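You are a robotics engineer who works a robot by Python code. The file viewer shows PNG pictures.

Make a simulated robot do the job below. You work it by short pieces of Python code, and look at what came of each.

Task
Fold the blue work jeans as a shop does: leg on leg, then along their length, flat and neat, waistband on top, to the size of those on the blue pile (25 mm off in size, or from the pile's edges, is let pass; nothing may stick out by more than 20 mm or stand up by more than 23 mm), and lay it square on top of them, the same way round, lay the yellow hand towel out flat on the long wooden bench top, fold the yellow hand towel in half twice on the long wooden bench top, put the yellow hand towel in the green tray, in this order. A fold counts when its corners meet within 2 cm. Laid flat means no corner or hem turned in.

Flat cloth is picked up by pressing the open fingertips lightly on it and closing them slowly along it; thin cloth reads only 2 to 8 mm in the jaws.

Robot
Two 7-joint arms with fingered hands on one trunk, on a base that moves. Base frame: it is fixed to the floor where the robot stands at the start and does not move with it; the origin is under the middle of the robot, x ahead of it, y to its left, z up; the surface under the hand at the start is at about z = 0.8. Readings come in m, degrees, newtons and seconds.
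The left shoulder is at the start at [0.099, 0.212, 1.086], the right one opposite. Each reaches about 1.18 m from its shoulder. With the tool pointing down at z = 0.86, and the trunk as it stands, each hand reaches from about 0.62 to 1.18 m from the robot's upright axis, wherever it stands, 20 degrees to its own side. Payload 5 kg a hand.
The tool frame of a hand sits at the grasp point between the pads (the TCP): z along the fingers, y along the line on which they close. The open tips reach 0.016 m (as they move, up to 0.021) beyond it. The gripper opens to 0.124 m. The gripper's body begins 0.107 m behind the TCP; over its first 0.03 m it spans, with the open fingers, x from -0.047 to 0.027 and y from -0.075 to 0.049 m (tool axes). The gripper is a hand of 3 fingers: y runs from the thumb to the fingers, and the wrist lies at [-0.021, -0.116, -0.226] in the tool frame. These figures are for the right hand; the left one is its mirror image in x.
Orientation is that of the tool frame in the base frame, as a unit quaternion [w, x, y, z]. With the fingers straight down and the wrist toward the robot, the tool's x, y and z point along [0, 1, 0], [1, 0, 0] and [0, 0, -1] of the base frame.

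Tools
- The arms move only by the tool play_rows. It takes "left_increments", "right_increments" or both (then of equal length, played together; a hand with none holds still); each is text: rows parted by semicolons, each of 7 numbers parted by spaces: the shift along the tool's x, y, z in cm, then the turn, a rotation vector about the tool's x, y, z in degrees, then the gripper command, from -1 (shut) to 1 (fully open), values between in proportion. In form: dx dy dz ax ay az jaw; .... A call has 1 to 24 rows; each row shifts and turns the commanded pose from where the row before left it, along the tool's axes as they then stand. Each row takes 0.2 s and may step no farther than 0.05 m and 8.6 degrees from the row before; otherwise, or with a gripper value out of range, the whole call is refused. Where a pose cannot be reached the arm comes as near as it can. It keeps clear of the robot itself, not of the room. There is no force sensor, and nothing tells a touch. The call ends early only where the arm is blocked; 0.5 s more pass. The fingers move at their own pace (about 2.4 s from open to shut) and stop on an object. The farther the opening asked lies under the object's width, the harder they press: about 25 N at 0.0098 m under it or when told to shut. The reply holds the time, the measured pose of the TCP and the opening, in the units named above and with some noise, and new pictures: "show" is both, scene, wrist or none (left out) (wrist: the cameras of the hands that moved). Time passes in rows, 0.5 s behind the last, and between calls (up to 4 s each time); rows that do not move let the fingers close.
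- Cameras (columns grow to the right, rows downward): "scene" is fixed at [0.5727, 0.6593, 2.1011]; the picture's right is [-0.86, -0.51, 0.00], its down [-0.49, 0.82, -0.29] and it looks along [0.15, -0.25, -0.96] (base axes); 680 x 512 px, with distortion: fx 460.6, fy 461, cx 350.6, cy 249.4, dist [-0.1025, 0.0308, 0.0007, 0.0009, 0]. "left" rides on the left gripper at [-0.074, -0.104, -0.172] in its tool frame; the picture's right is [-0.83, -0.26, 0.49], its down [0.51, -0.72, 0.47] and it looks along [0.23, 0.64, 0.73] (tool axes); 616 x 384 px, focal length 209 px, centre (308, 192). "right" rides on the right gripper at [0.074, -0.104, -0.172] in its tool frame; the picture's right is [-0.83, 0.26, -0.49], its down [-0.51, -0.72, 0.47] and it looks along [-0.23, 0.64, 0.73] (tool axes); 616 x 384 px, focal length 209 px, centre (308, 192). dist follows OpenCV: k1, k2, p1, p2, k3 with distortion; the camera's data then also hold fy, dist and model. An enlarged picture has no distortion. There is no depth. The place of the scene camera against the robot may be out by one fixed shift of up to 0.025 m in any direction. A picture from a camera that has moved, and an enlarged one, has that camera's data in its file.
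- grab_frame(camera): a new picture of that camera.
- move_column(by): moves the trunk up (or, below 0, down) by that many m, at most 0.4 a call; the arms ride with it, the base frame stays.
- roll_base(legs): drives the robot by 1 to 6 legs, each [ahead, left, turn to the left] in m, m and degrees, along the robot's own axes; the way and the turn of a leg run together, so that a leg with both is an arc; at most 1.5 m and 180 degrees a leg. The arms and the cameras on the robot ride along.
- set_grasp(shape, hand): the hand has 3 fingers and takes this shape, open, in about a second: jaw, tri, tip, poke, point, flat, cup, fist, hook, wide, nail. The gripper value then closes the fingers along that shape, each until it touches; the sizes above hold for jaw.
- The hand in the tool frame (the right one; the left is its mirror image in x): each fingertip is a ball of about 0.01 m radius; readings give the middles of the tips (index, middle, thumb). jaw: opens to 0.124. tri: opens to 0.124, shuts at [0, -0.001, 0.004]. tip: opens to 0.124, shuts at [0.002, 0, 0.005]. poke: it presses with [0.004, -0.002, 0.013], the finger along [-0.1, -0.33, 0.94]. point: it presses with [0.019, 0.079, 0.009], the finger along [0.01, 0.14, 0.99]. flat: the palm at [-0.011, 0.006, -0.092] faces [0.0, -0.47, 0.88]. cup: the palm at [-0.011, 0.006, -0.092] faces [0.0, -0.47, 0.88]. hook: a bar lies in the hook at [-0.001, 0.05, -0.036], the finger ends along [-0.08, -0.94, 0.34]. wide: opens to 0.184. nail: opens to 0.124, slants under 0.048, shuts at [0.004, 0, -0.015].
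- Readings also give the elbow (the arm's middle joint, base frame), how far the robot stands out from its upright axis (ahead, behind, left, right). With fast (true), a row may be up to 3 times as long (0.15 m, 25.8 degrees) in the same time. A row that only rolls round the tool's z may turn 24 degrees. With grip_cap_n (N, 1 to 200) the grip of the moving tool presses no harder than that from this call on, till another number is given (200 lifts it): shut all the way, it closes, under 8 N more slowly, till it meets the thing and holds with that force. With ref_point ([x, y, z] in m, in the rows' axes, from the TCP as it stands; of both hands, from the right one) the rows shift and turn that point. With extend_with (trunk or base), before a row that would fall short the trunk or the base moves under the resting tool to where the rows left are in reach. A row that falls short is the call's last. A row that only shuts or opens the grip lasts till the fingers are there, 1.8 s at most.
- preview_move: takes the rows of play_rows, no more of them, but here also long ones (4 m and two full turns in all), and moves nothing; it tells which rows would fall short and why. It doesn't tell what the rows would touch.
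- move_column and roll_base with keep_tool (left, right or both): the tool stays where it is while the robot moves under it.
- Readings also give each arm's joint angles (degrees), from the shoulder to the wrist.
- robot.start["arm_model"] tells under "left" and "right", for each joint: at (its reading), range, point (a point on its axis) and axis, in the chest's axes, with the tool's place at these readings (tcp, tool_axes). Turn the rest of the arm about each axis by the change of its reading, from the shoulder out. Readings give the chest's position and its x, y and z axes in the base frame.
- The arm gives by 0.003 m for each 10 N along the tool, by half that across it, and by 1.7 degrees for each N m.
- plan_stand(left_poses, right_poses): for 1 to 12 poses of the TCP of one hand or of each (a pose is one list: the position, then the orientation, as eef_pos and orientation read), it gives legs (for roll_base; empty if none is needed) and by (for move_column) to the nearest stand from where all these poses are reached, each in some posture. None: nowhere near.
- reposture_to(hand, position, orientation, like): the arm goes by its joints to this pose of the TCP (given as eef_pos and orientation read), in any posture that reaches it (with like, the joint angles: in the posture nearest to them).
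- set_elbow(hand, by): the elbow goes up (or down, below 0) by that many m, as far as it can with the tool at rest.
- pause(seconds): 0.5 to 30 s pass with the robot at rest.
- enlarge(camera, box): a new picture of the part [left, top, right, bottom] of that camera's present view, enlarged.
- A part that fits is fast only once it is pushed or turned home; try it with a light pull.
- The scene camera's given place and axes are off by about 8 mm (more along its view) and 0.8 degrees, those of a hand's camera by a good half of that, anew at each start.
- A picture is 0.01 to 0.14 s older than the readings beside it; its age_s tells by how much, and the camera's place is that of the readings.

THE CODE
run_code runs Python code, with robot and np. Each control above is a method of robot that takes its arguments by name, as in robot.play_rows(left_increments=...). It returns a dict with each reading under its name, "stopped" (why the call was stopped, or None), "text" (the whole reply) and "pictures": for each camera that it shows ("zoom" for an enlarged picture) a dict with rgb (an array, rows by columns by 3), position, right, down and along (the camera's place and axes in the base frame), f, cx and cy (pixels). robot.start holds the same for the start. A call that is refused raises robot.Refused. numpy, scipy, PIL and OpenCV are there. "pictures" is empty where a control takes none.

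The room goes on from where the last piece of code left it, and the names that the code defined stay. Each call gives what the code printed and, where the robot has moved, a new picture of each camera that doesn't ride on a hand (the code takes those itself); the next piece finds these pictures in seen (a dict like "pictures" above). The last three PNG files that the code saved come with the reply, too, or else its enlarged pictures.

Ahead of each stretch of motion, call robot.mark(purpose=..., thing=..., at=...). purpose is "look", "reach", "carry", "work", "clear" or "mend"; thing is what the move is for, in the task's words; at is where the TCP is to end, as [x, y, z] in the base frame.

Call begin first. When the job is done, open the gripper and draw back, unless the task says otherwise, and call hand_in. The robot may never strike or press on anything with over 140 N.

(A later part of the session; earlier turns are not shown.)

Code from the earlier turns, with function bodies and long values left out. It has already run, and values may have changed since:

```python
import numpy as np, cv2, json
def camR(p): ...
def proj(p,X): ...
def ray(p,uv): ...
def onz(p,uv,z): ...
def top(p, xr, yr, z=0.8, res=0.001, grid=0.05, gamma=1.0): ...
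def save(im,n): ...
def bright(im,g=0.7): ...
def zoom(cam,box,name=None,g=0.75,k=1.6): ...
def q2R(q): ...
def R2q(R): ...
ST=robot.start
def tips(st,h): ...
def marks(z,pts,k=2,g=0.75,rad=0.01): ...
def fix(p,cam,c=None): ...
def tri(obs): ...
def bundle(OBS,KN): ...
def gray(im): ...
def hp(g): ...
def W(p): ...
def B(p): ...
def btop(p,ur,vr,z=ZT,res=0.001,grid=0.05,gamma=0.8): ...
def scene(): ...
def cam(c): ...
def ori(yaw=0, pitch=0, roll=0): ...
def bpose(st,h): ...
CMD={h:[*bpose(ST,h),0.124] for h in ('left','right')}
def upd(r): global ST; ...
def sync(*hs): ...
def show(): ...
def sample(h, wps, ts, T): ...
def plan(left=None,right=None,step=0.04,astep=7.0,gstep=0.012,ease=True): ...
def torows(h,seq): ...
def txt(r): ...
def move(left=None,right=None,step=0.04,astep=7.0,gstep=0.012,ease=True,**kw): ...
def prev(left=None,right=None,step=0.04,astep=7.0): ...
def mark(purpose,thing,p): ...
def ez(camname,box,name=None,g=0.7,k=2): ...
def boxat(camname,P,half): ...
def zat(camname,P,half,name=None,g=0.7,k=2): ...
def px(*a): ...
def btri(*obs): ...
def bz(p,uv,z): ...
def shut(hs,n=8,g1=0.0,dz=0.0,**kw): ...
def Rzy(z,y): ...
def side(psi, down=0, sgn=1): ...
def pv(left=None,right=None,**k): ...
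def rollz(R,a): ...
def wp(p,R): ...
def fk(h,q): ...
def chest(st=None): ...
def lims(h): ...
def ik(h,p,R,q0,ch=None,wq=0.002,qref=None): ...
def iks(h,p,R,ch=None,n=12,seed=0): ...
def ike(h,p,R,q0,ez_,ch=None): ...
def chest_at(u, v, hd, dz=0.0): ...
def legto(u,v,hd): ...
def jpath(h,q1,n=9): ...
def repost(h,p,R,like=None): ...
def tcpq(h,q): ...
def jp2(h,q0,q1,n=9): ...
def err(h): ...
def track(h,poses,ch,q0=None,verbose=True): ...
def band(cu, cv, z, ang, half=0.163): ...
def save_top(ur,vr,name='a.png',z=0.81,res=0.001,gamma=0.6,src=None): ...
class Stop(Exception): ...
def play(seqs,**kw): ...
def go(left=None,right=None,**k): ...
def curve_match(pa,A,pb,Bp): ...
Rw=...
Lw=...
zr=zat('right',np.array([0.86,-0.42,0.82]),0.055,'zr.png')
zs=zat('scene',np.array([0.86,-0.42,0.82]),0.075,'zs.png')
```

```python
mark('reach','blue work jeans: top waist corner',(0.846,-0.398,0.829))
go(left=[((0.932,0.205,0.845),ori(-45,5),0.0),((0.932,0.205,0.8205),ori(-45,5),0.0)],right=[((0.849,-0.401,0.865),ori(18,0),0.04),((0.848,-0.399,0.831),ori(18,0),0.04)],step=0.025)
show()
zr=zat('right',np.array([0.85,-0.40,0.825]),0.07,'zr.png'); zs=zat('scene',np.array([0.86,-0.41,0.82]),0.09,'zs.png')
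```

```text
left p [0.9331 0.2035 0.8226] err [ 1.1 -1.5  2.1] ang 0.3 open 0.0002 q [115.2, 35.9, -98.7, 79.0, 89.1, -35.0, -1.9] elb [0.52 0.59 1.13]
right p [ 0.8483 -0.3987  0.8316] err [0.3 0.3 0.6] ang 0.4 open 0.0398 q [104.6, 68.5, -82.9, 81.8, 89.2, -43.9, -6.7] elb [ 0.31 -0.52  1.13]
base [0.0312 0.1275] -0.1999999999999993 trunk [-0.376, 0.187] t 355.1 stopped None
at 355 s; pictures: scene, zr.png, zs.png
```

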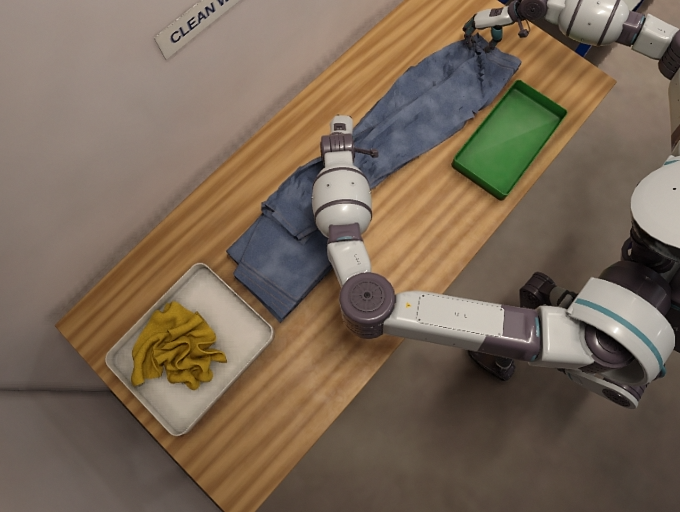

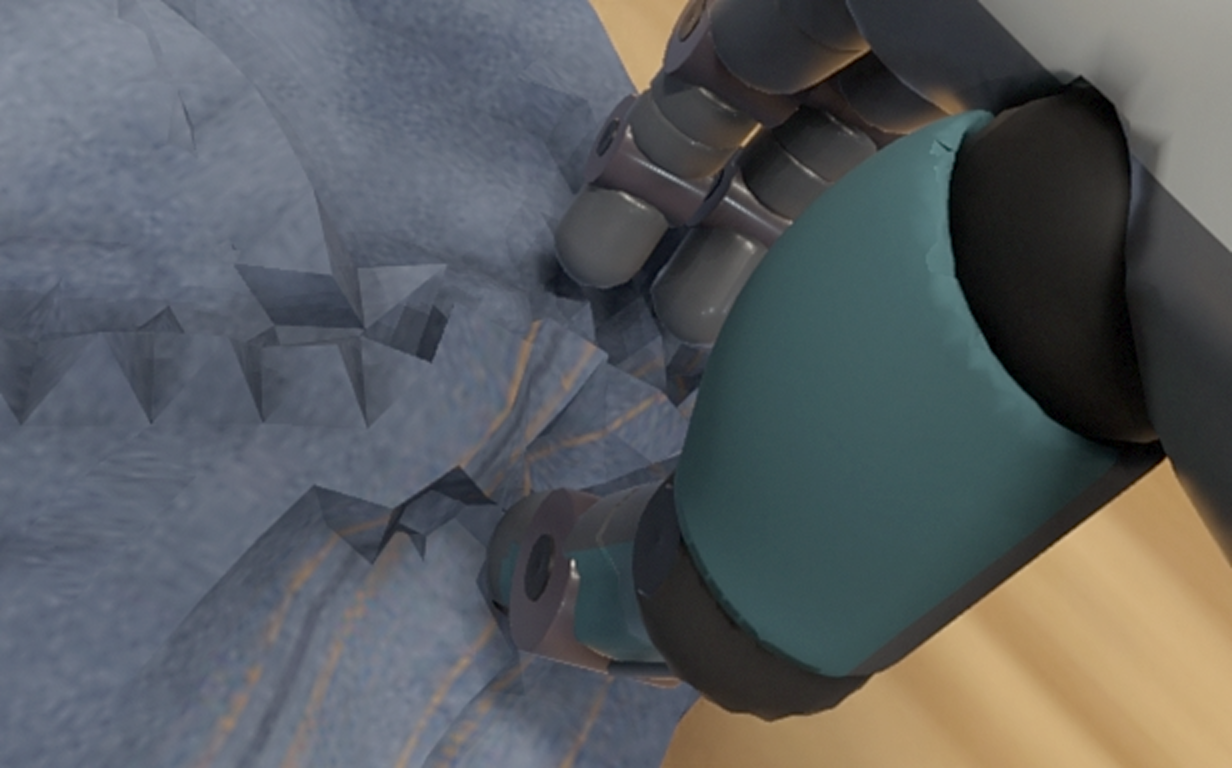

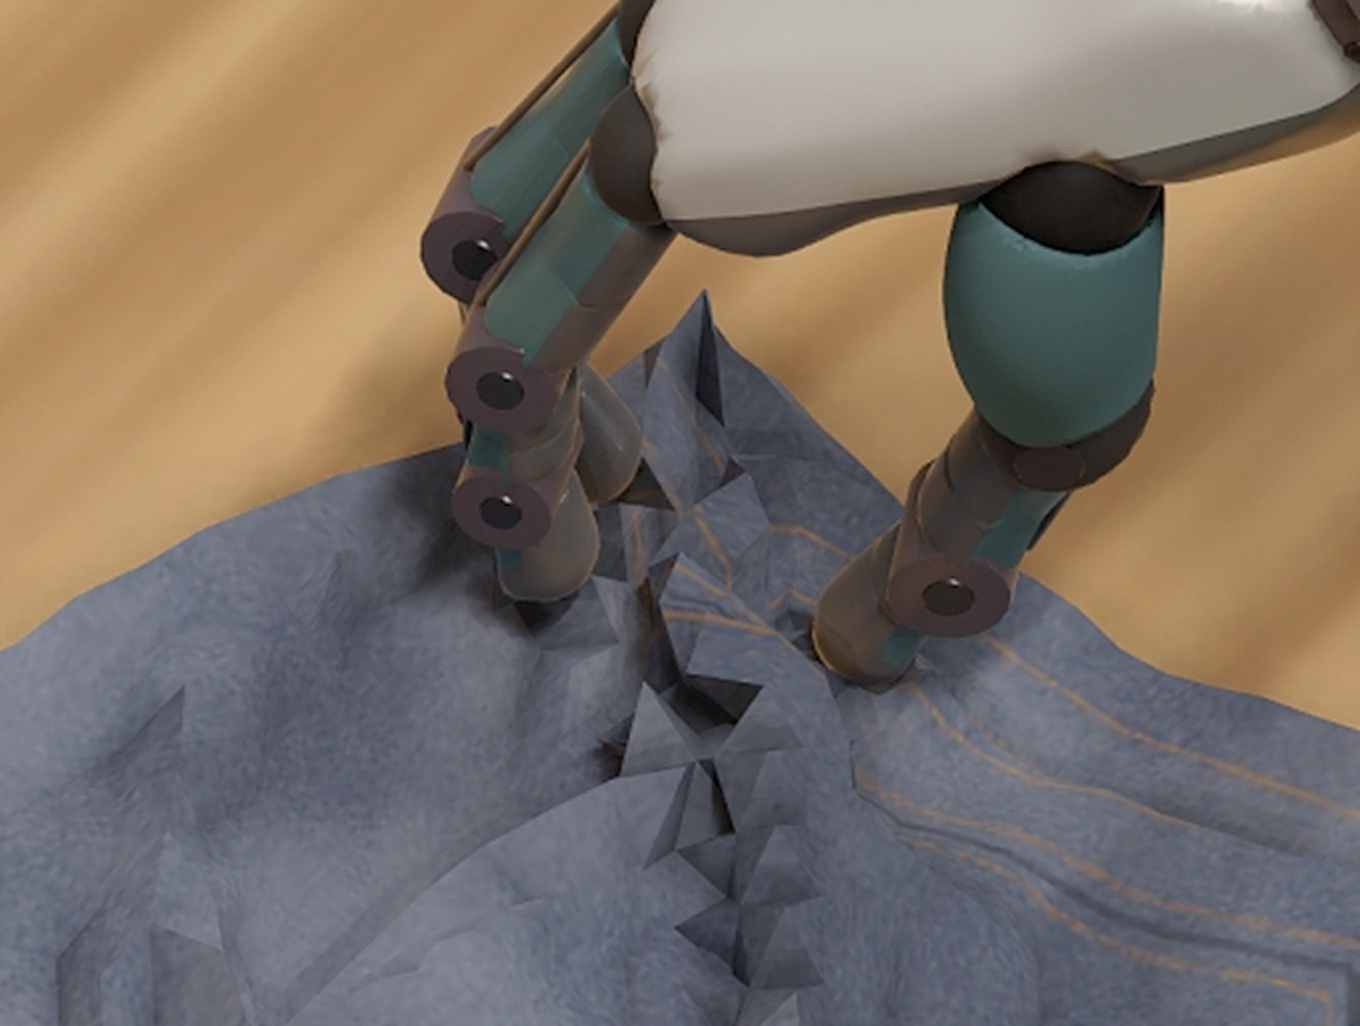

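```python
shut(['right'],6,dz=-0.002)
print(ST['right_opening'])
mark('work','blue work jeans: draw the top outer seam straight',(0.875,-0.46,0.87))
go(right=[((0.85,-0.412,0.855),ori(18,0),0),((0.856,-0.43,0.875),ori(14,0),0)],step=0.015)
show()
zr=zat('right',np.array([0.85,-0.38,0.83]),0.14,'zr.png'); zs=zat('scene',np.array([0.85,-0.25,0.82]),0.25,'zs.png')
```

```text
0.0116
left p [0.9332 0.2037 0.8226] err [ 1.2 -1.3  2.1] ang 0.3 open 0.0002 q [115.2, 35.9, -98.7, 79.0, 89.1, -35.0, -1.9] elb [0.52 0.59 1.13]
right p [ 0.8571 -0.4287  0.8765] err [1.1 1.3 1.5] ang 0.4 open 0.0 q [107.1, 69.0, -80.6, 79.8, 88.4, -48.7, -4.9] elb [ 0.31 -0.52  1.14]
base [0.0312 0.1275] -0.1999999999999993 trunk [-0.376, 0.187] t 360.0 stopped None
at 363 s; pictures: scene, zr.png, zs.png
```

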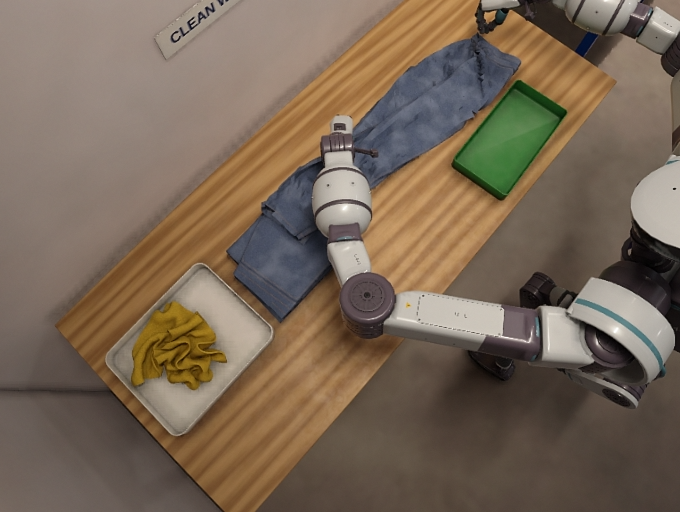

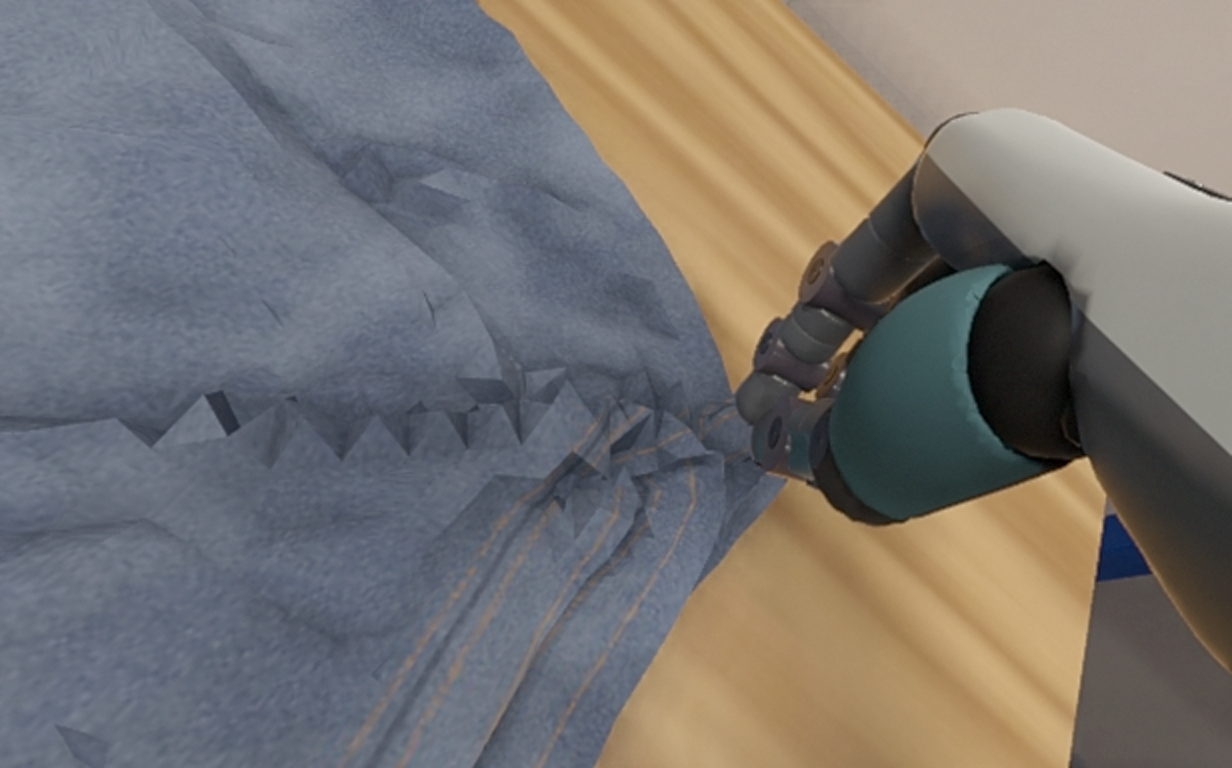

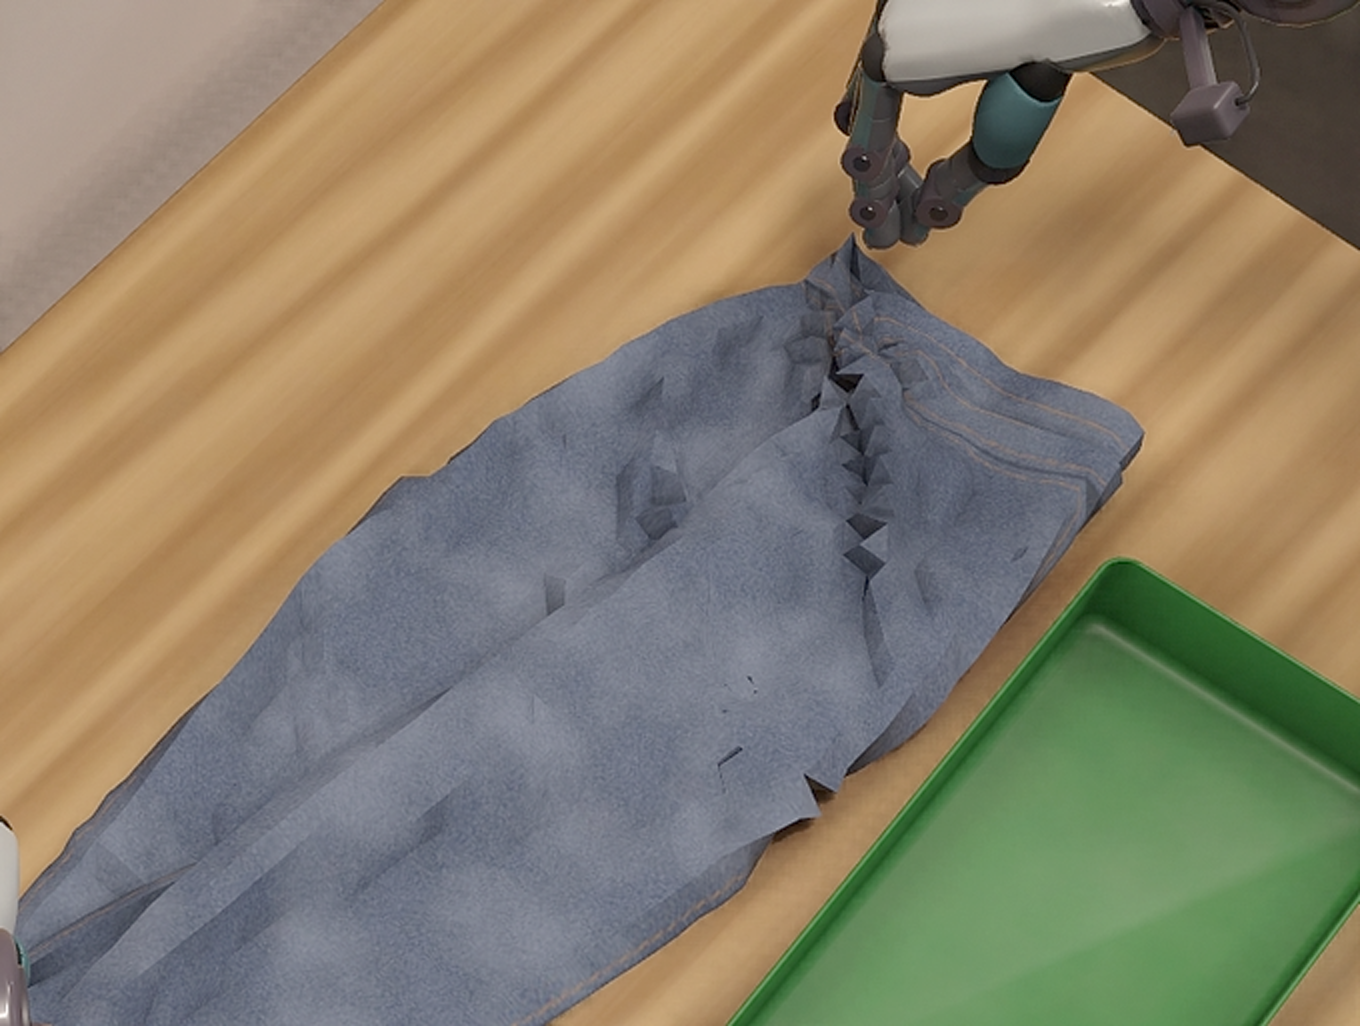

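```python
def sweep(hs,n=8,g1=0.0,dz=0.0):
    # hs: {hand: +1 fingers stay / -1 thumb stays / 0 both move}
    seq={}
    for h,sg in hs.items():
        p,R,g=CMD[h]; y=R[:,1]
        seq[h]=[(p+sg*y*(g-g1)/2*(i+1)/n+np.array([0,0,dz*(i+1)/n]),R,g+(g1-g)*(i+1)/n) for i in range(n)]
    return play(seq)
mark('mend','blue work jeans: top waist corner, second pinch',(0.836,-0.398,0.821))
go(right=[((0.838,-0.402,0.862),ori(10,0),0.05),((0.836,-0.398,0.84),ori(10,0),0.05),((0.836,-0.398,0.8205),ori(10,0),0.05)],step=0.02,gstep=0.01)
show()
zr=zat('right',np.array([0.85,-0.40,0.825]),0.07,'zr.png'); zs=zat('scene',np.array([0.86,-0.41,0.82]),0.09,'zs.png')
```

```text
left p [0.933  0.2037 0.8227] err [ 1.  -1.3  2.2] ang 0.3 open 0.0002 q [115.2, 35.9, -98.7, 79.0, 89.1, -35.0, -1.9] elb [0.52 0.59 1.13]
right p [ 0.8353 -0.3982  0.8218] err [-0.7 -0.2  1.3] ang 0.1 open 0.0499 q [103.8, 70.0, -83.6, 86.1, 79.4, -43.3, 8.8] elb [ 0.3  -0.52  1.13]
base [0.0312 0.1275] -0.1999999999999993 trunk [-0.376, 0.187] t 366.3 stopped None
at 366 s; pictures: scene, zr.png, zs.png
```

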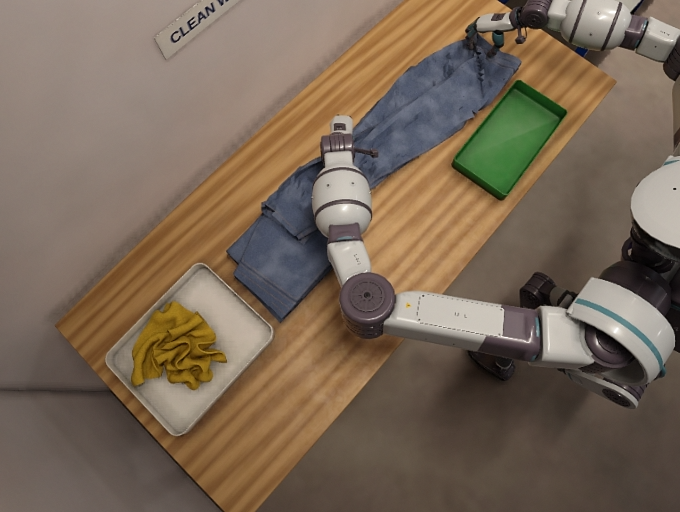

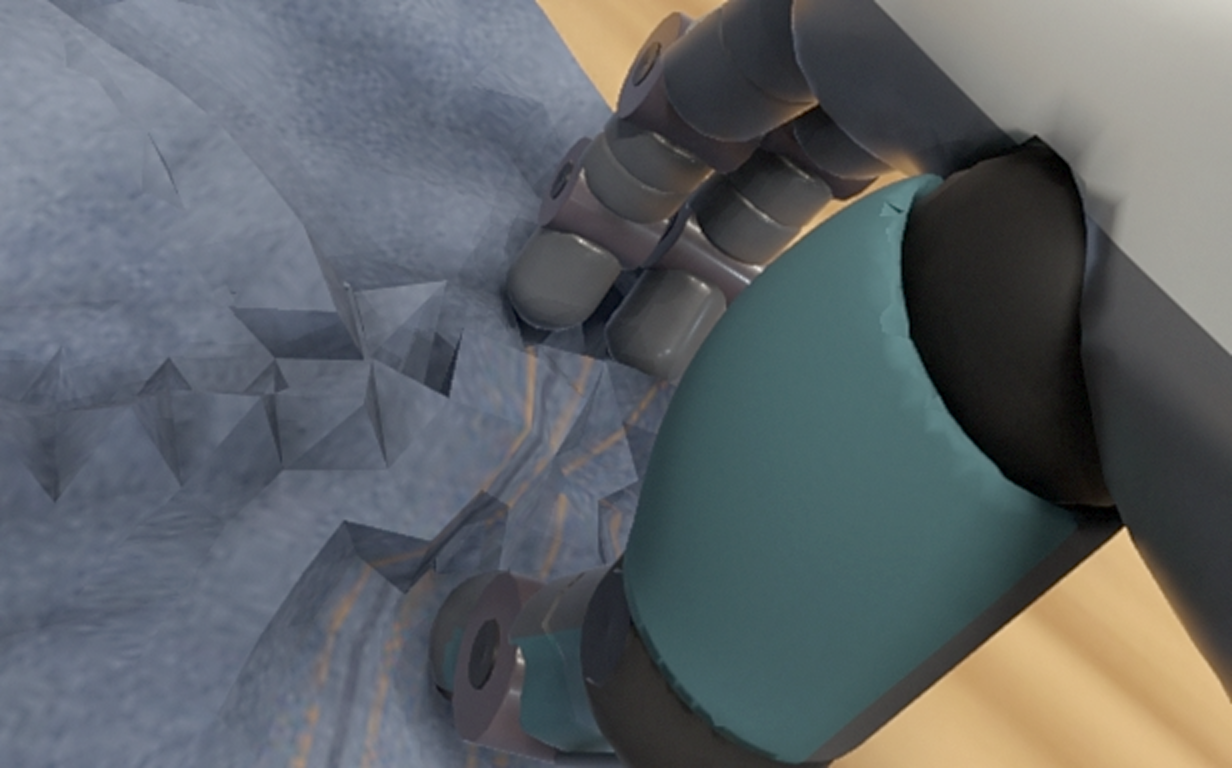

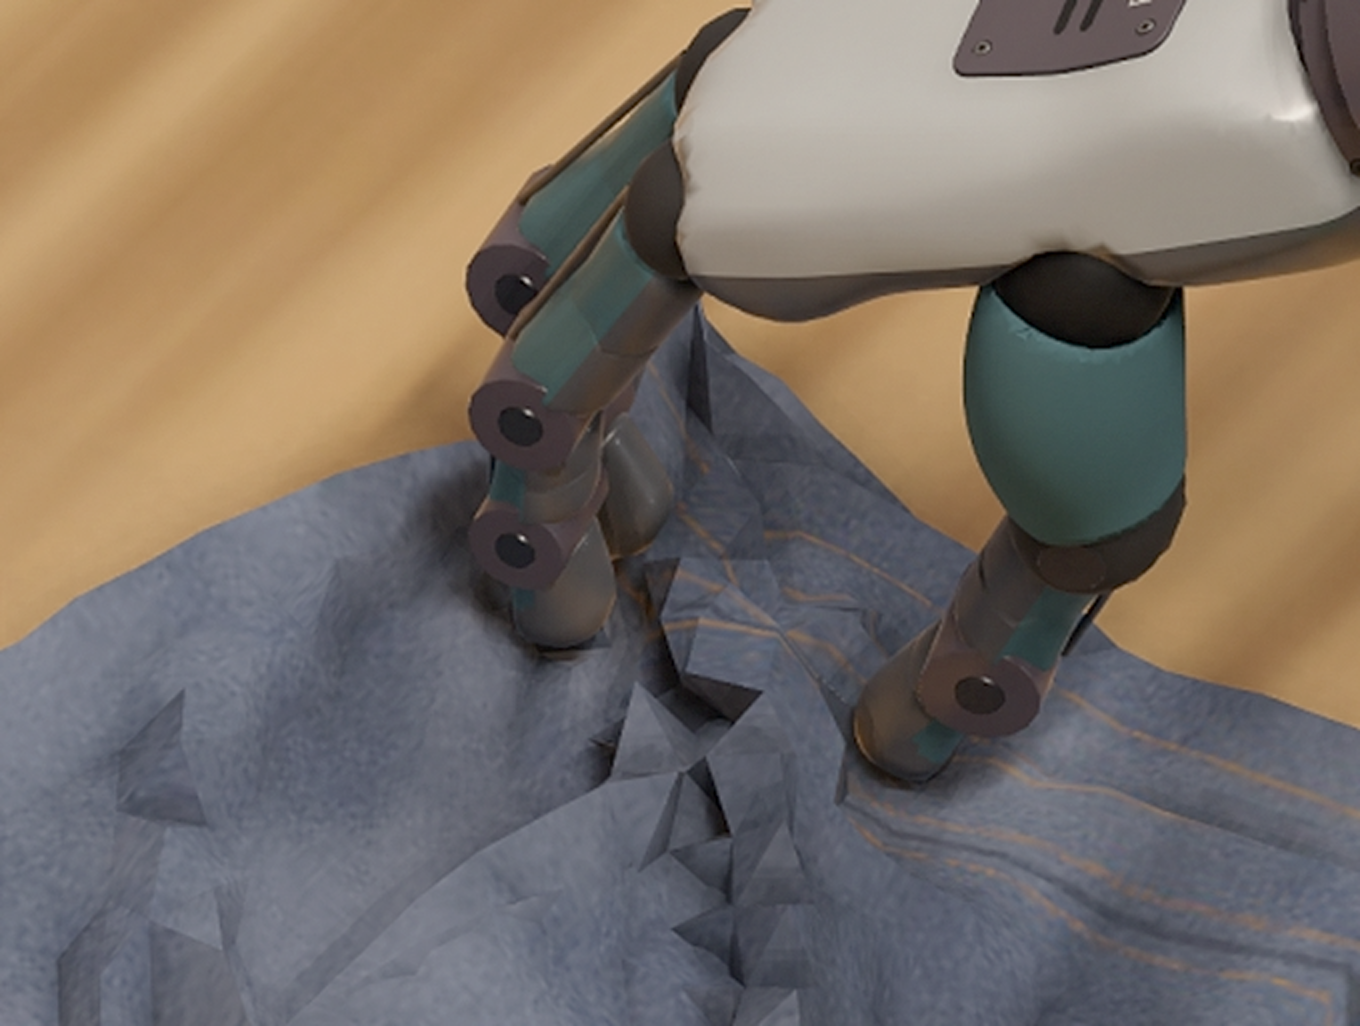

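```python
sweep({'right':0.65},8)
show()
zr=zat('right',np.array([0.85,-0.40,0.825]),0.07,'zr.png'); zs=zat('scene',np.array([0.86,-0.41,0.82]),0.09,'zs.png')
```

```text
left p [0.9331 0.2036 0.8226] err [ 1.1 -1.4  2.1] ang 0.3 open 0.0002 q [115.3, 35.9, -98.7, 79.1, 89.1, -35.0, -1.9] elb [0.52 0.59 1.13]
right p [ 0.8513 -0.3954  0.8219] err [-0.7 -0.2  1.4] ang 0.2 open 0.0103 q [105.5, 68.1, -85.0, 83.6, 80.5, -43.2, 7.9] elb [ 0.31 -0.52  1.13]
base [0.0312 0.1275] -0.1999999999999993 trunk [-0.376, 0.187] t 368.4 stopped None
at 368 s; pictures: scene, zr.png, zs.png
```

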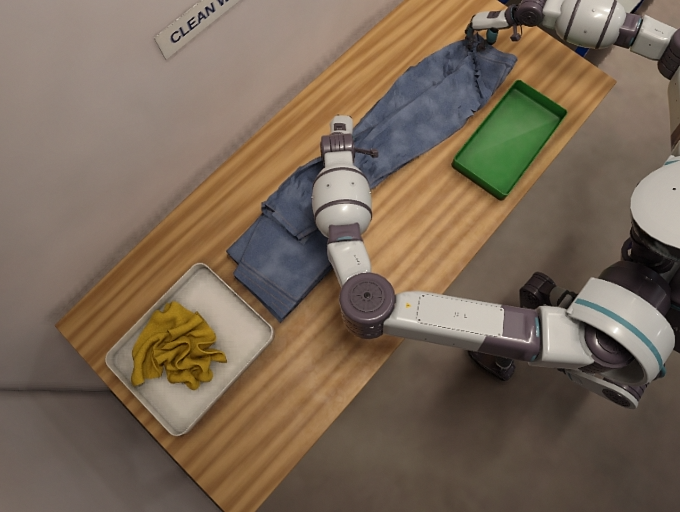

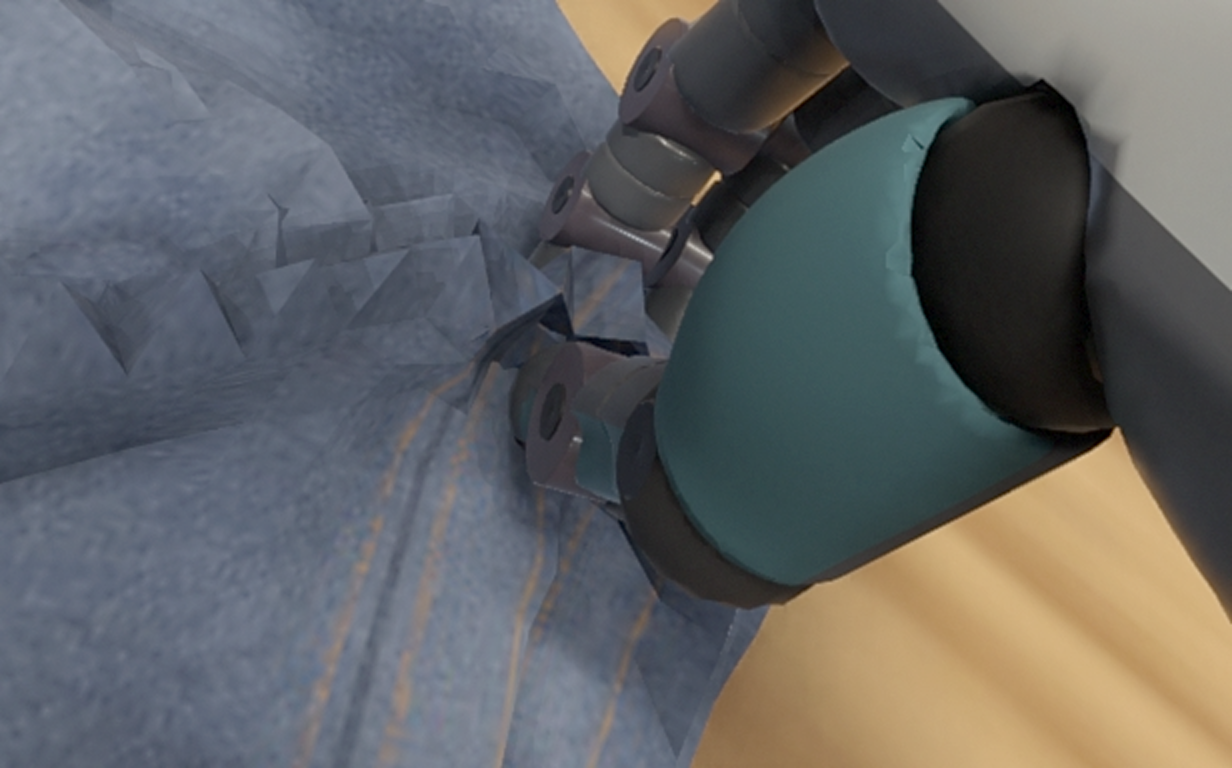

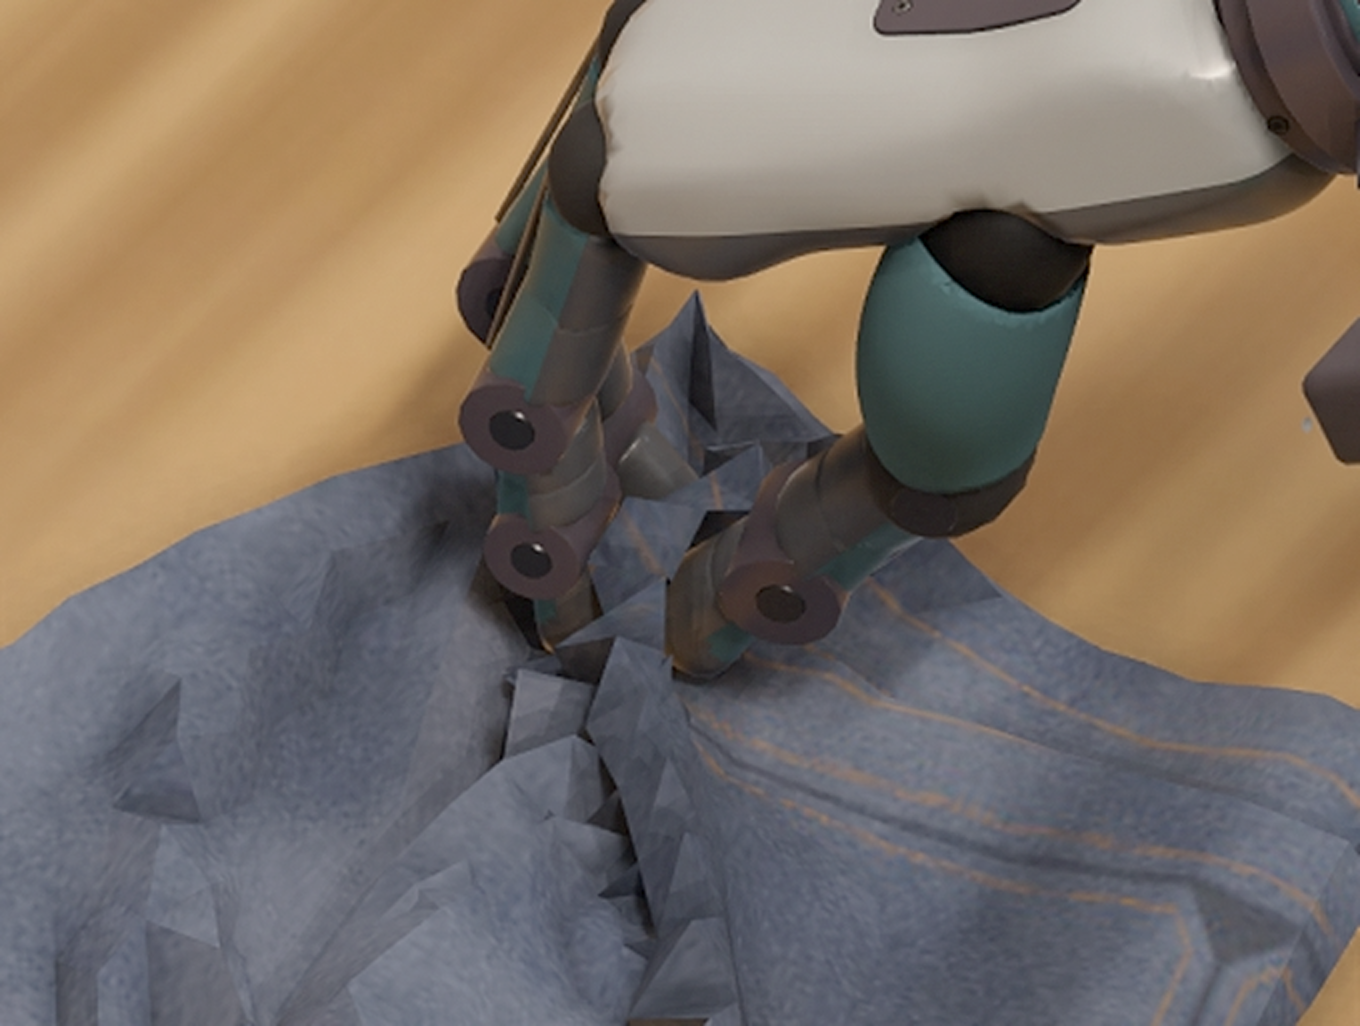

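```python
mark('work','blue work jeans: draw the top outer seam straight',(0.84,-0.45,0.88))
go(right=[((0.846,-0.405,0.85),ori(10,0),0),((0.838,-0.43,0.878),ori(8,0),0)],step=0.012)
show()
zr=zat('right',np.array([0.85,-0.36,0.83]),0.16,'zr.png'); zs=zat('scene',np.array([0.85,-0.25,0.82]),0.25,'zs.png')
```

```text
left p [0.9332 0.2035 0.8225] err [ 1.2 -1.5  2. ] ang 0.3 open 0.0002 q [115.3, 35.9, -98.6, 79.1, 89.1, -35.0, -1.9] elb [0.52 0.59 1.13]
right p [ 0.8371 -0.4283  0.8777] err [-0.9  1.7 -0.3] ang 0.3 open 0.0048 q [107.6, 71.8, -81.9, 85.1, 82.5, -48.0, 6.3] elb [ 0.29 -0.53  1.14]
base [0.0312 0.1275] -0.1999999999999993 trunk [-0.376, 0.187] t 370.3 stopped None
at 370 s; pictures: scene, zr.png, zs.png
```

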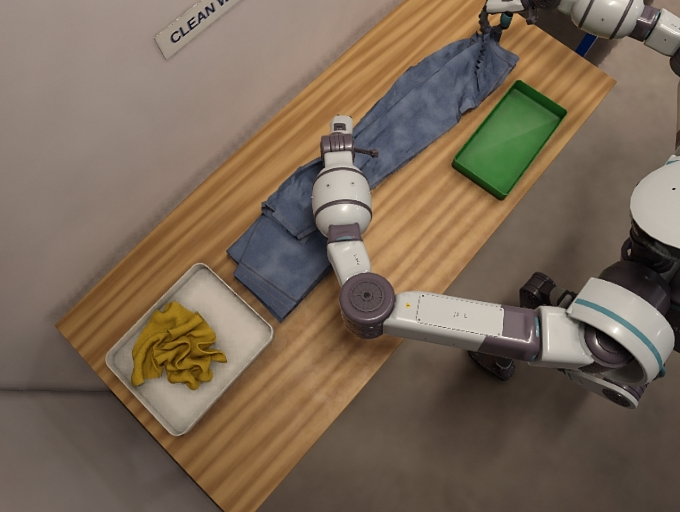

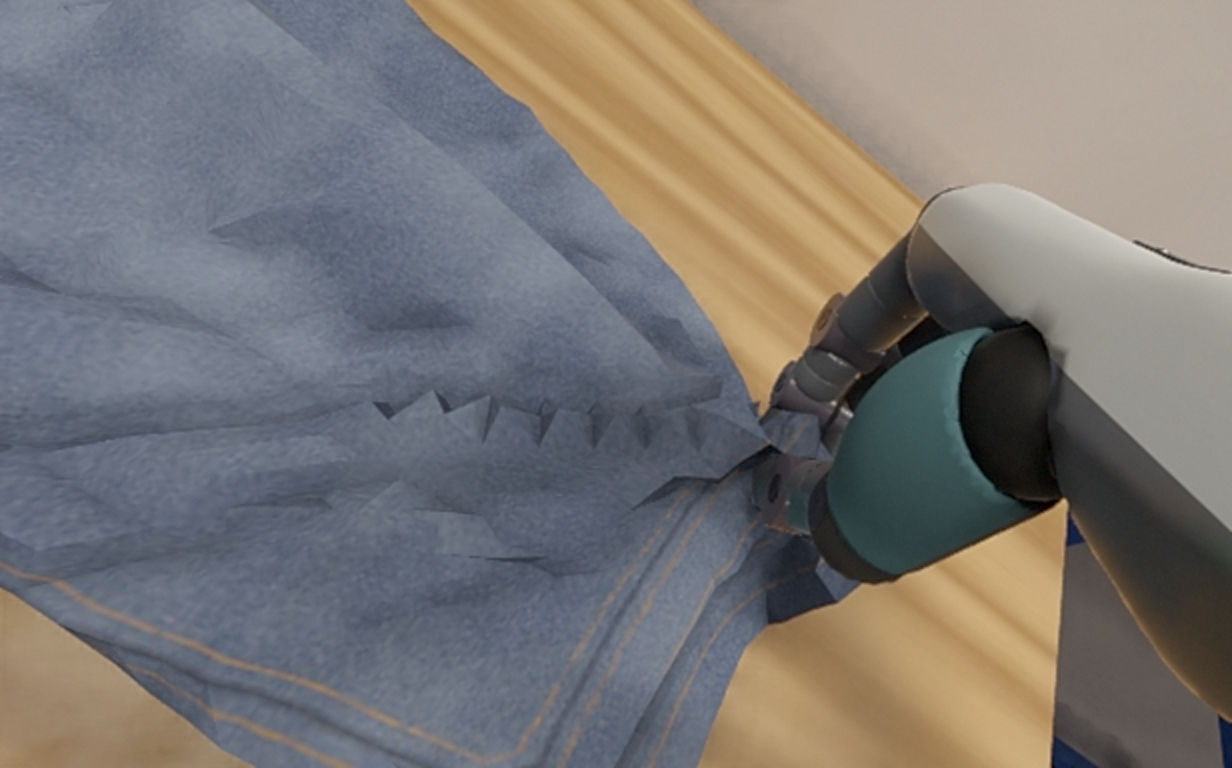

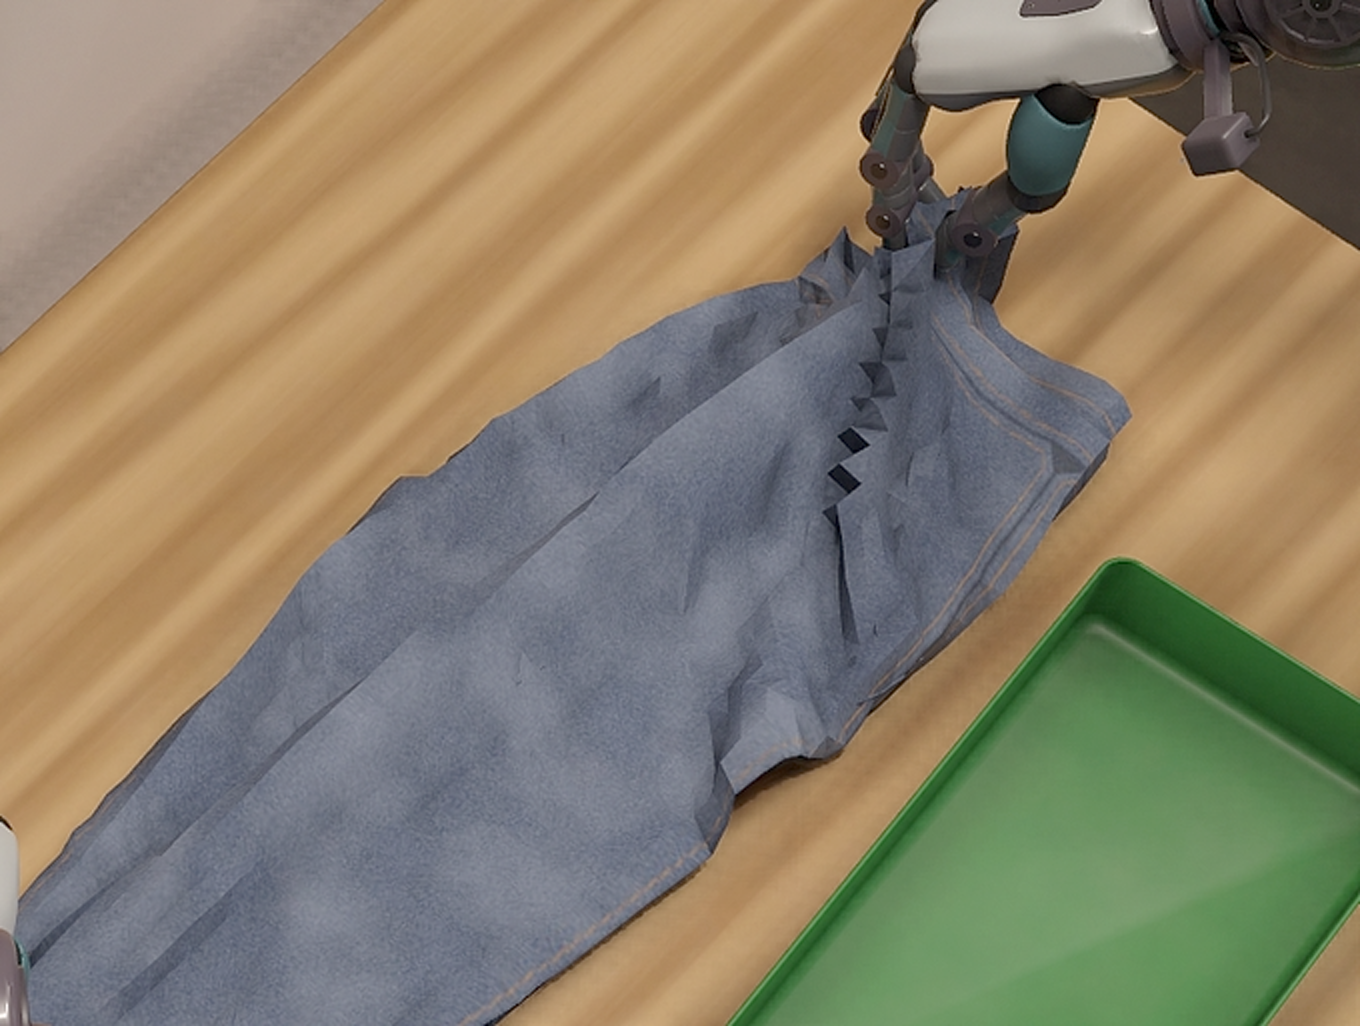

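```python
go(right=[((0.815,-0.424,0.91),ori(0,0),0),((0.78,-0.408,0.94),ori(-8,0),0)],step=0.015)
show()
zr=zat('right',np.array([0.82,-0.3,0.85]),0.25,'zr.png'); zs=zat('scene',np.array([0.83,-0.2,0.84]),0.27,'zs.png'); zl=zat('left',np.array([0.83,-0.15,0.86]),0.25,'zl.png')
```

```text
left p [0.9335 0.2036 0.8229] err [ 1.5 -1.4  2.4] ang 0.3 open 0.0002 q [115.7, 35.8, -99.5, 79.0, 89.7, -34.5, -2.0] elb [0.52 0.59 1.14]
right p [ 0.7795 -0.4067  0.94  ] err [-0.5  1.3  0. ] ang 0.5 open 0.0048 q [113.5, 78.5, -83.3, 101.4, 66.8, -58.3, 36.7] elb [ 0.24 -0.55  1.17]
base [0.0312 0.1275] -0.1999999999999993 trunk [-0.376, 0.187] t 372.0 stopped None
at 373 s; pictures: scene, zr.png, zs.png, zl.png
```

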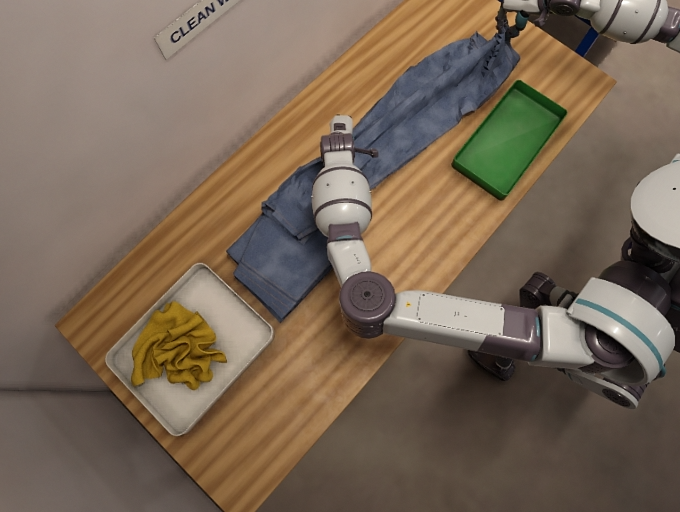

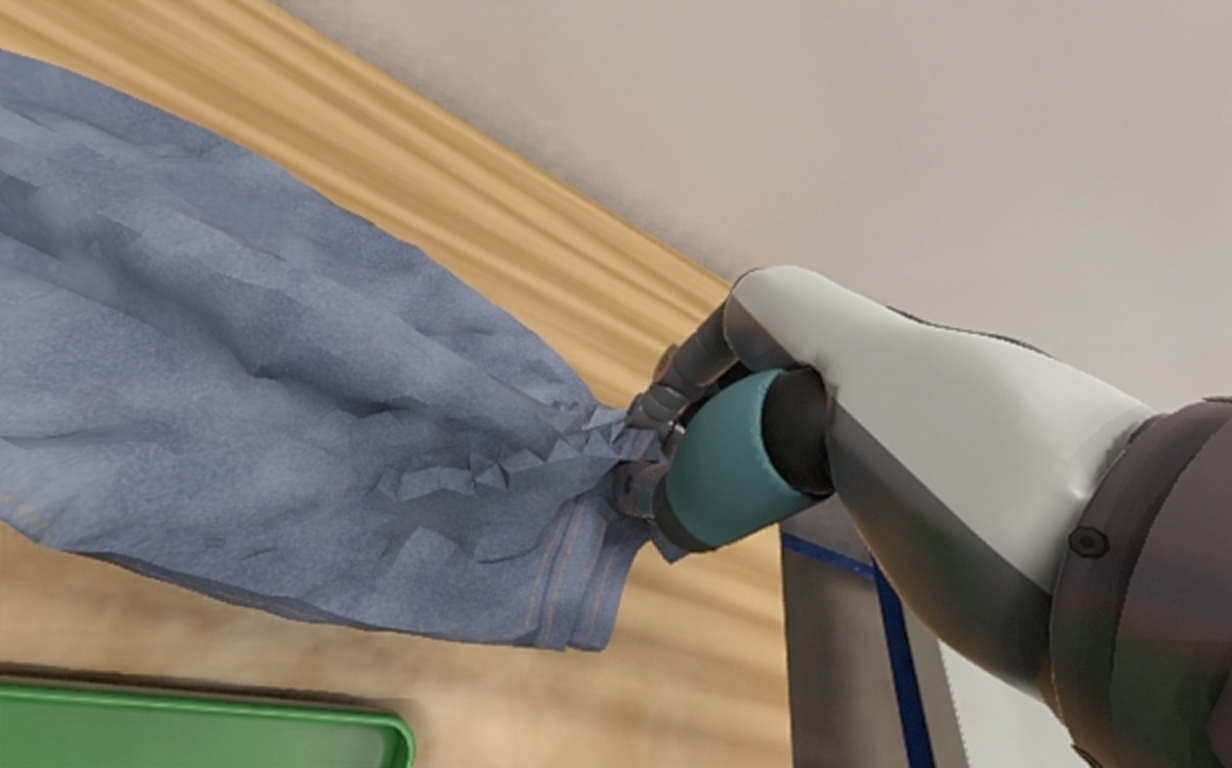

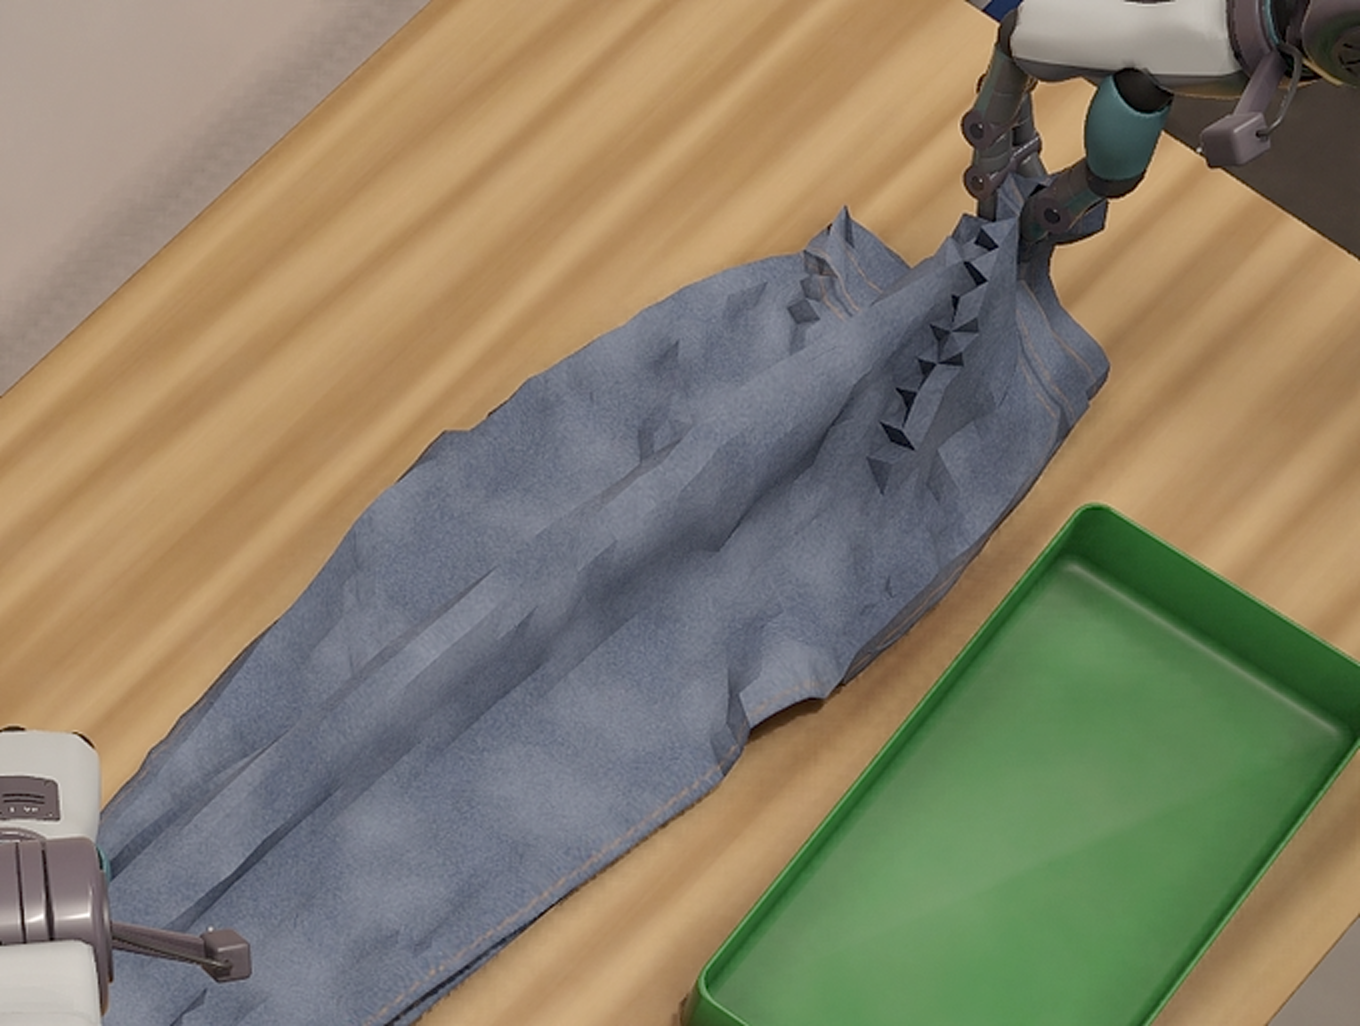

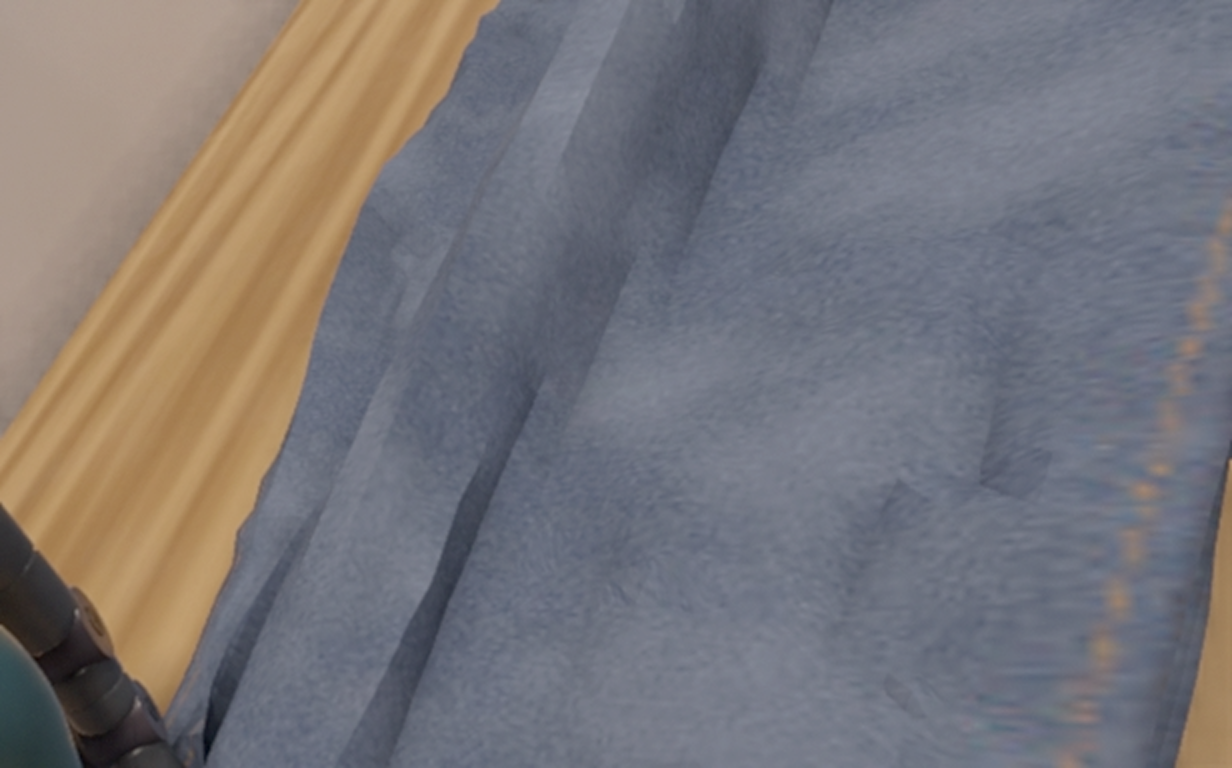

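```python
go(right=[((0.74,-0.402,0.942),ori(-14,0),0),((0.70,-0.392,0.925),ori(-18,0),0)],step=0.015)
show()
zr=zat('right',np.array([0.82,-0.3,0.85]),0.3,'zr.png'); zs=zat('scene',np.array([0.8,-0.2,0.84]),0.27,'zs.png'); zl=zat('left',np.array([0.83,-0.15,0.86]),0.4,'zl.png')
```

```text
left p [0.9333 0.2033 0.8231] err [ 1.3 -1.7  2.6] ang 0.3 open 0.0002 q [115.7, 35.8, -99.5, 79.0, 89.7, -34.6, -2.0] elb [0.52 0.59 1.14]
right p [ 0.6991 -0.3911  0.9267] err [-0.9  0.9  1.7] ang 0.4 open 0.0048 q [110.2, 85.6, -82.6, 115.3, 57.8, -63.6, 55.5] elb [ 0.18 -0.56  1.17]
base [0.0312 0.1275] -0.1999999999999993 trunk [-0.376, 0.187] t 374.6 stopped None
at 375 s; pictures: scene, zr.png, zs.png, zl.png
```

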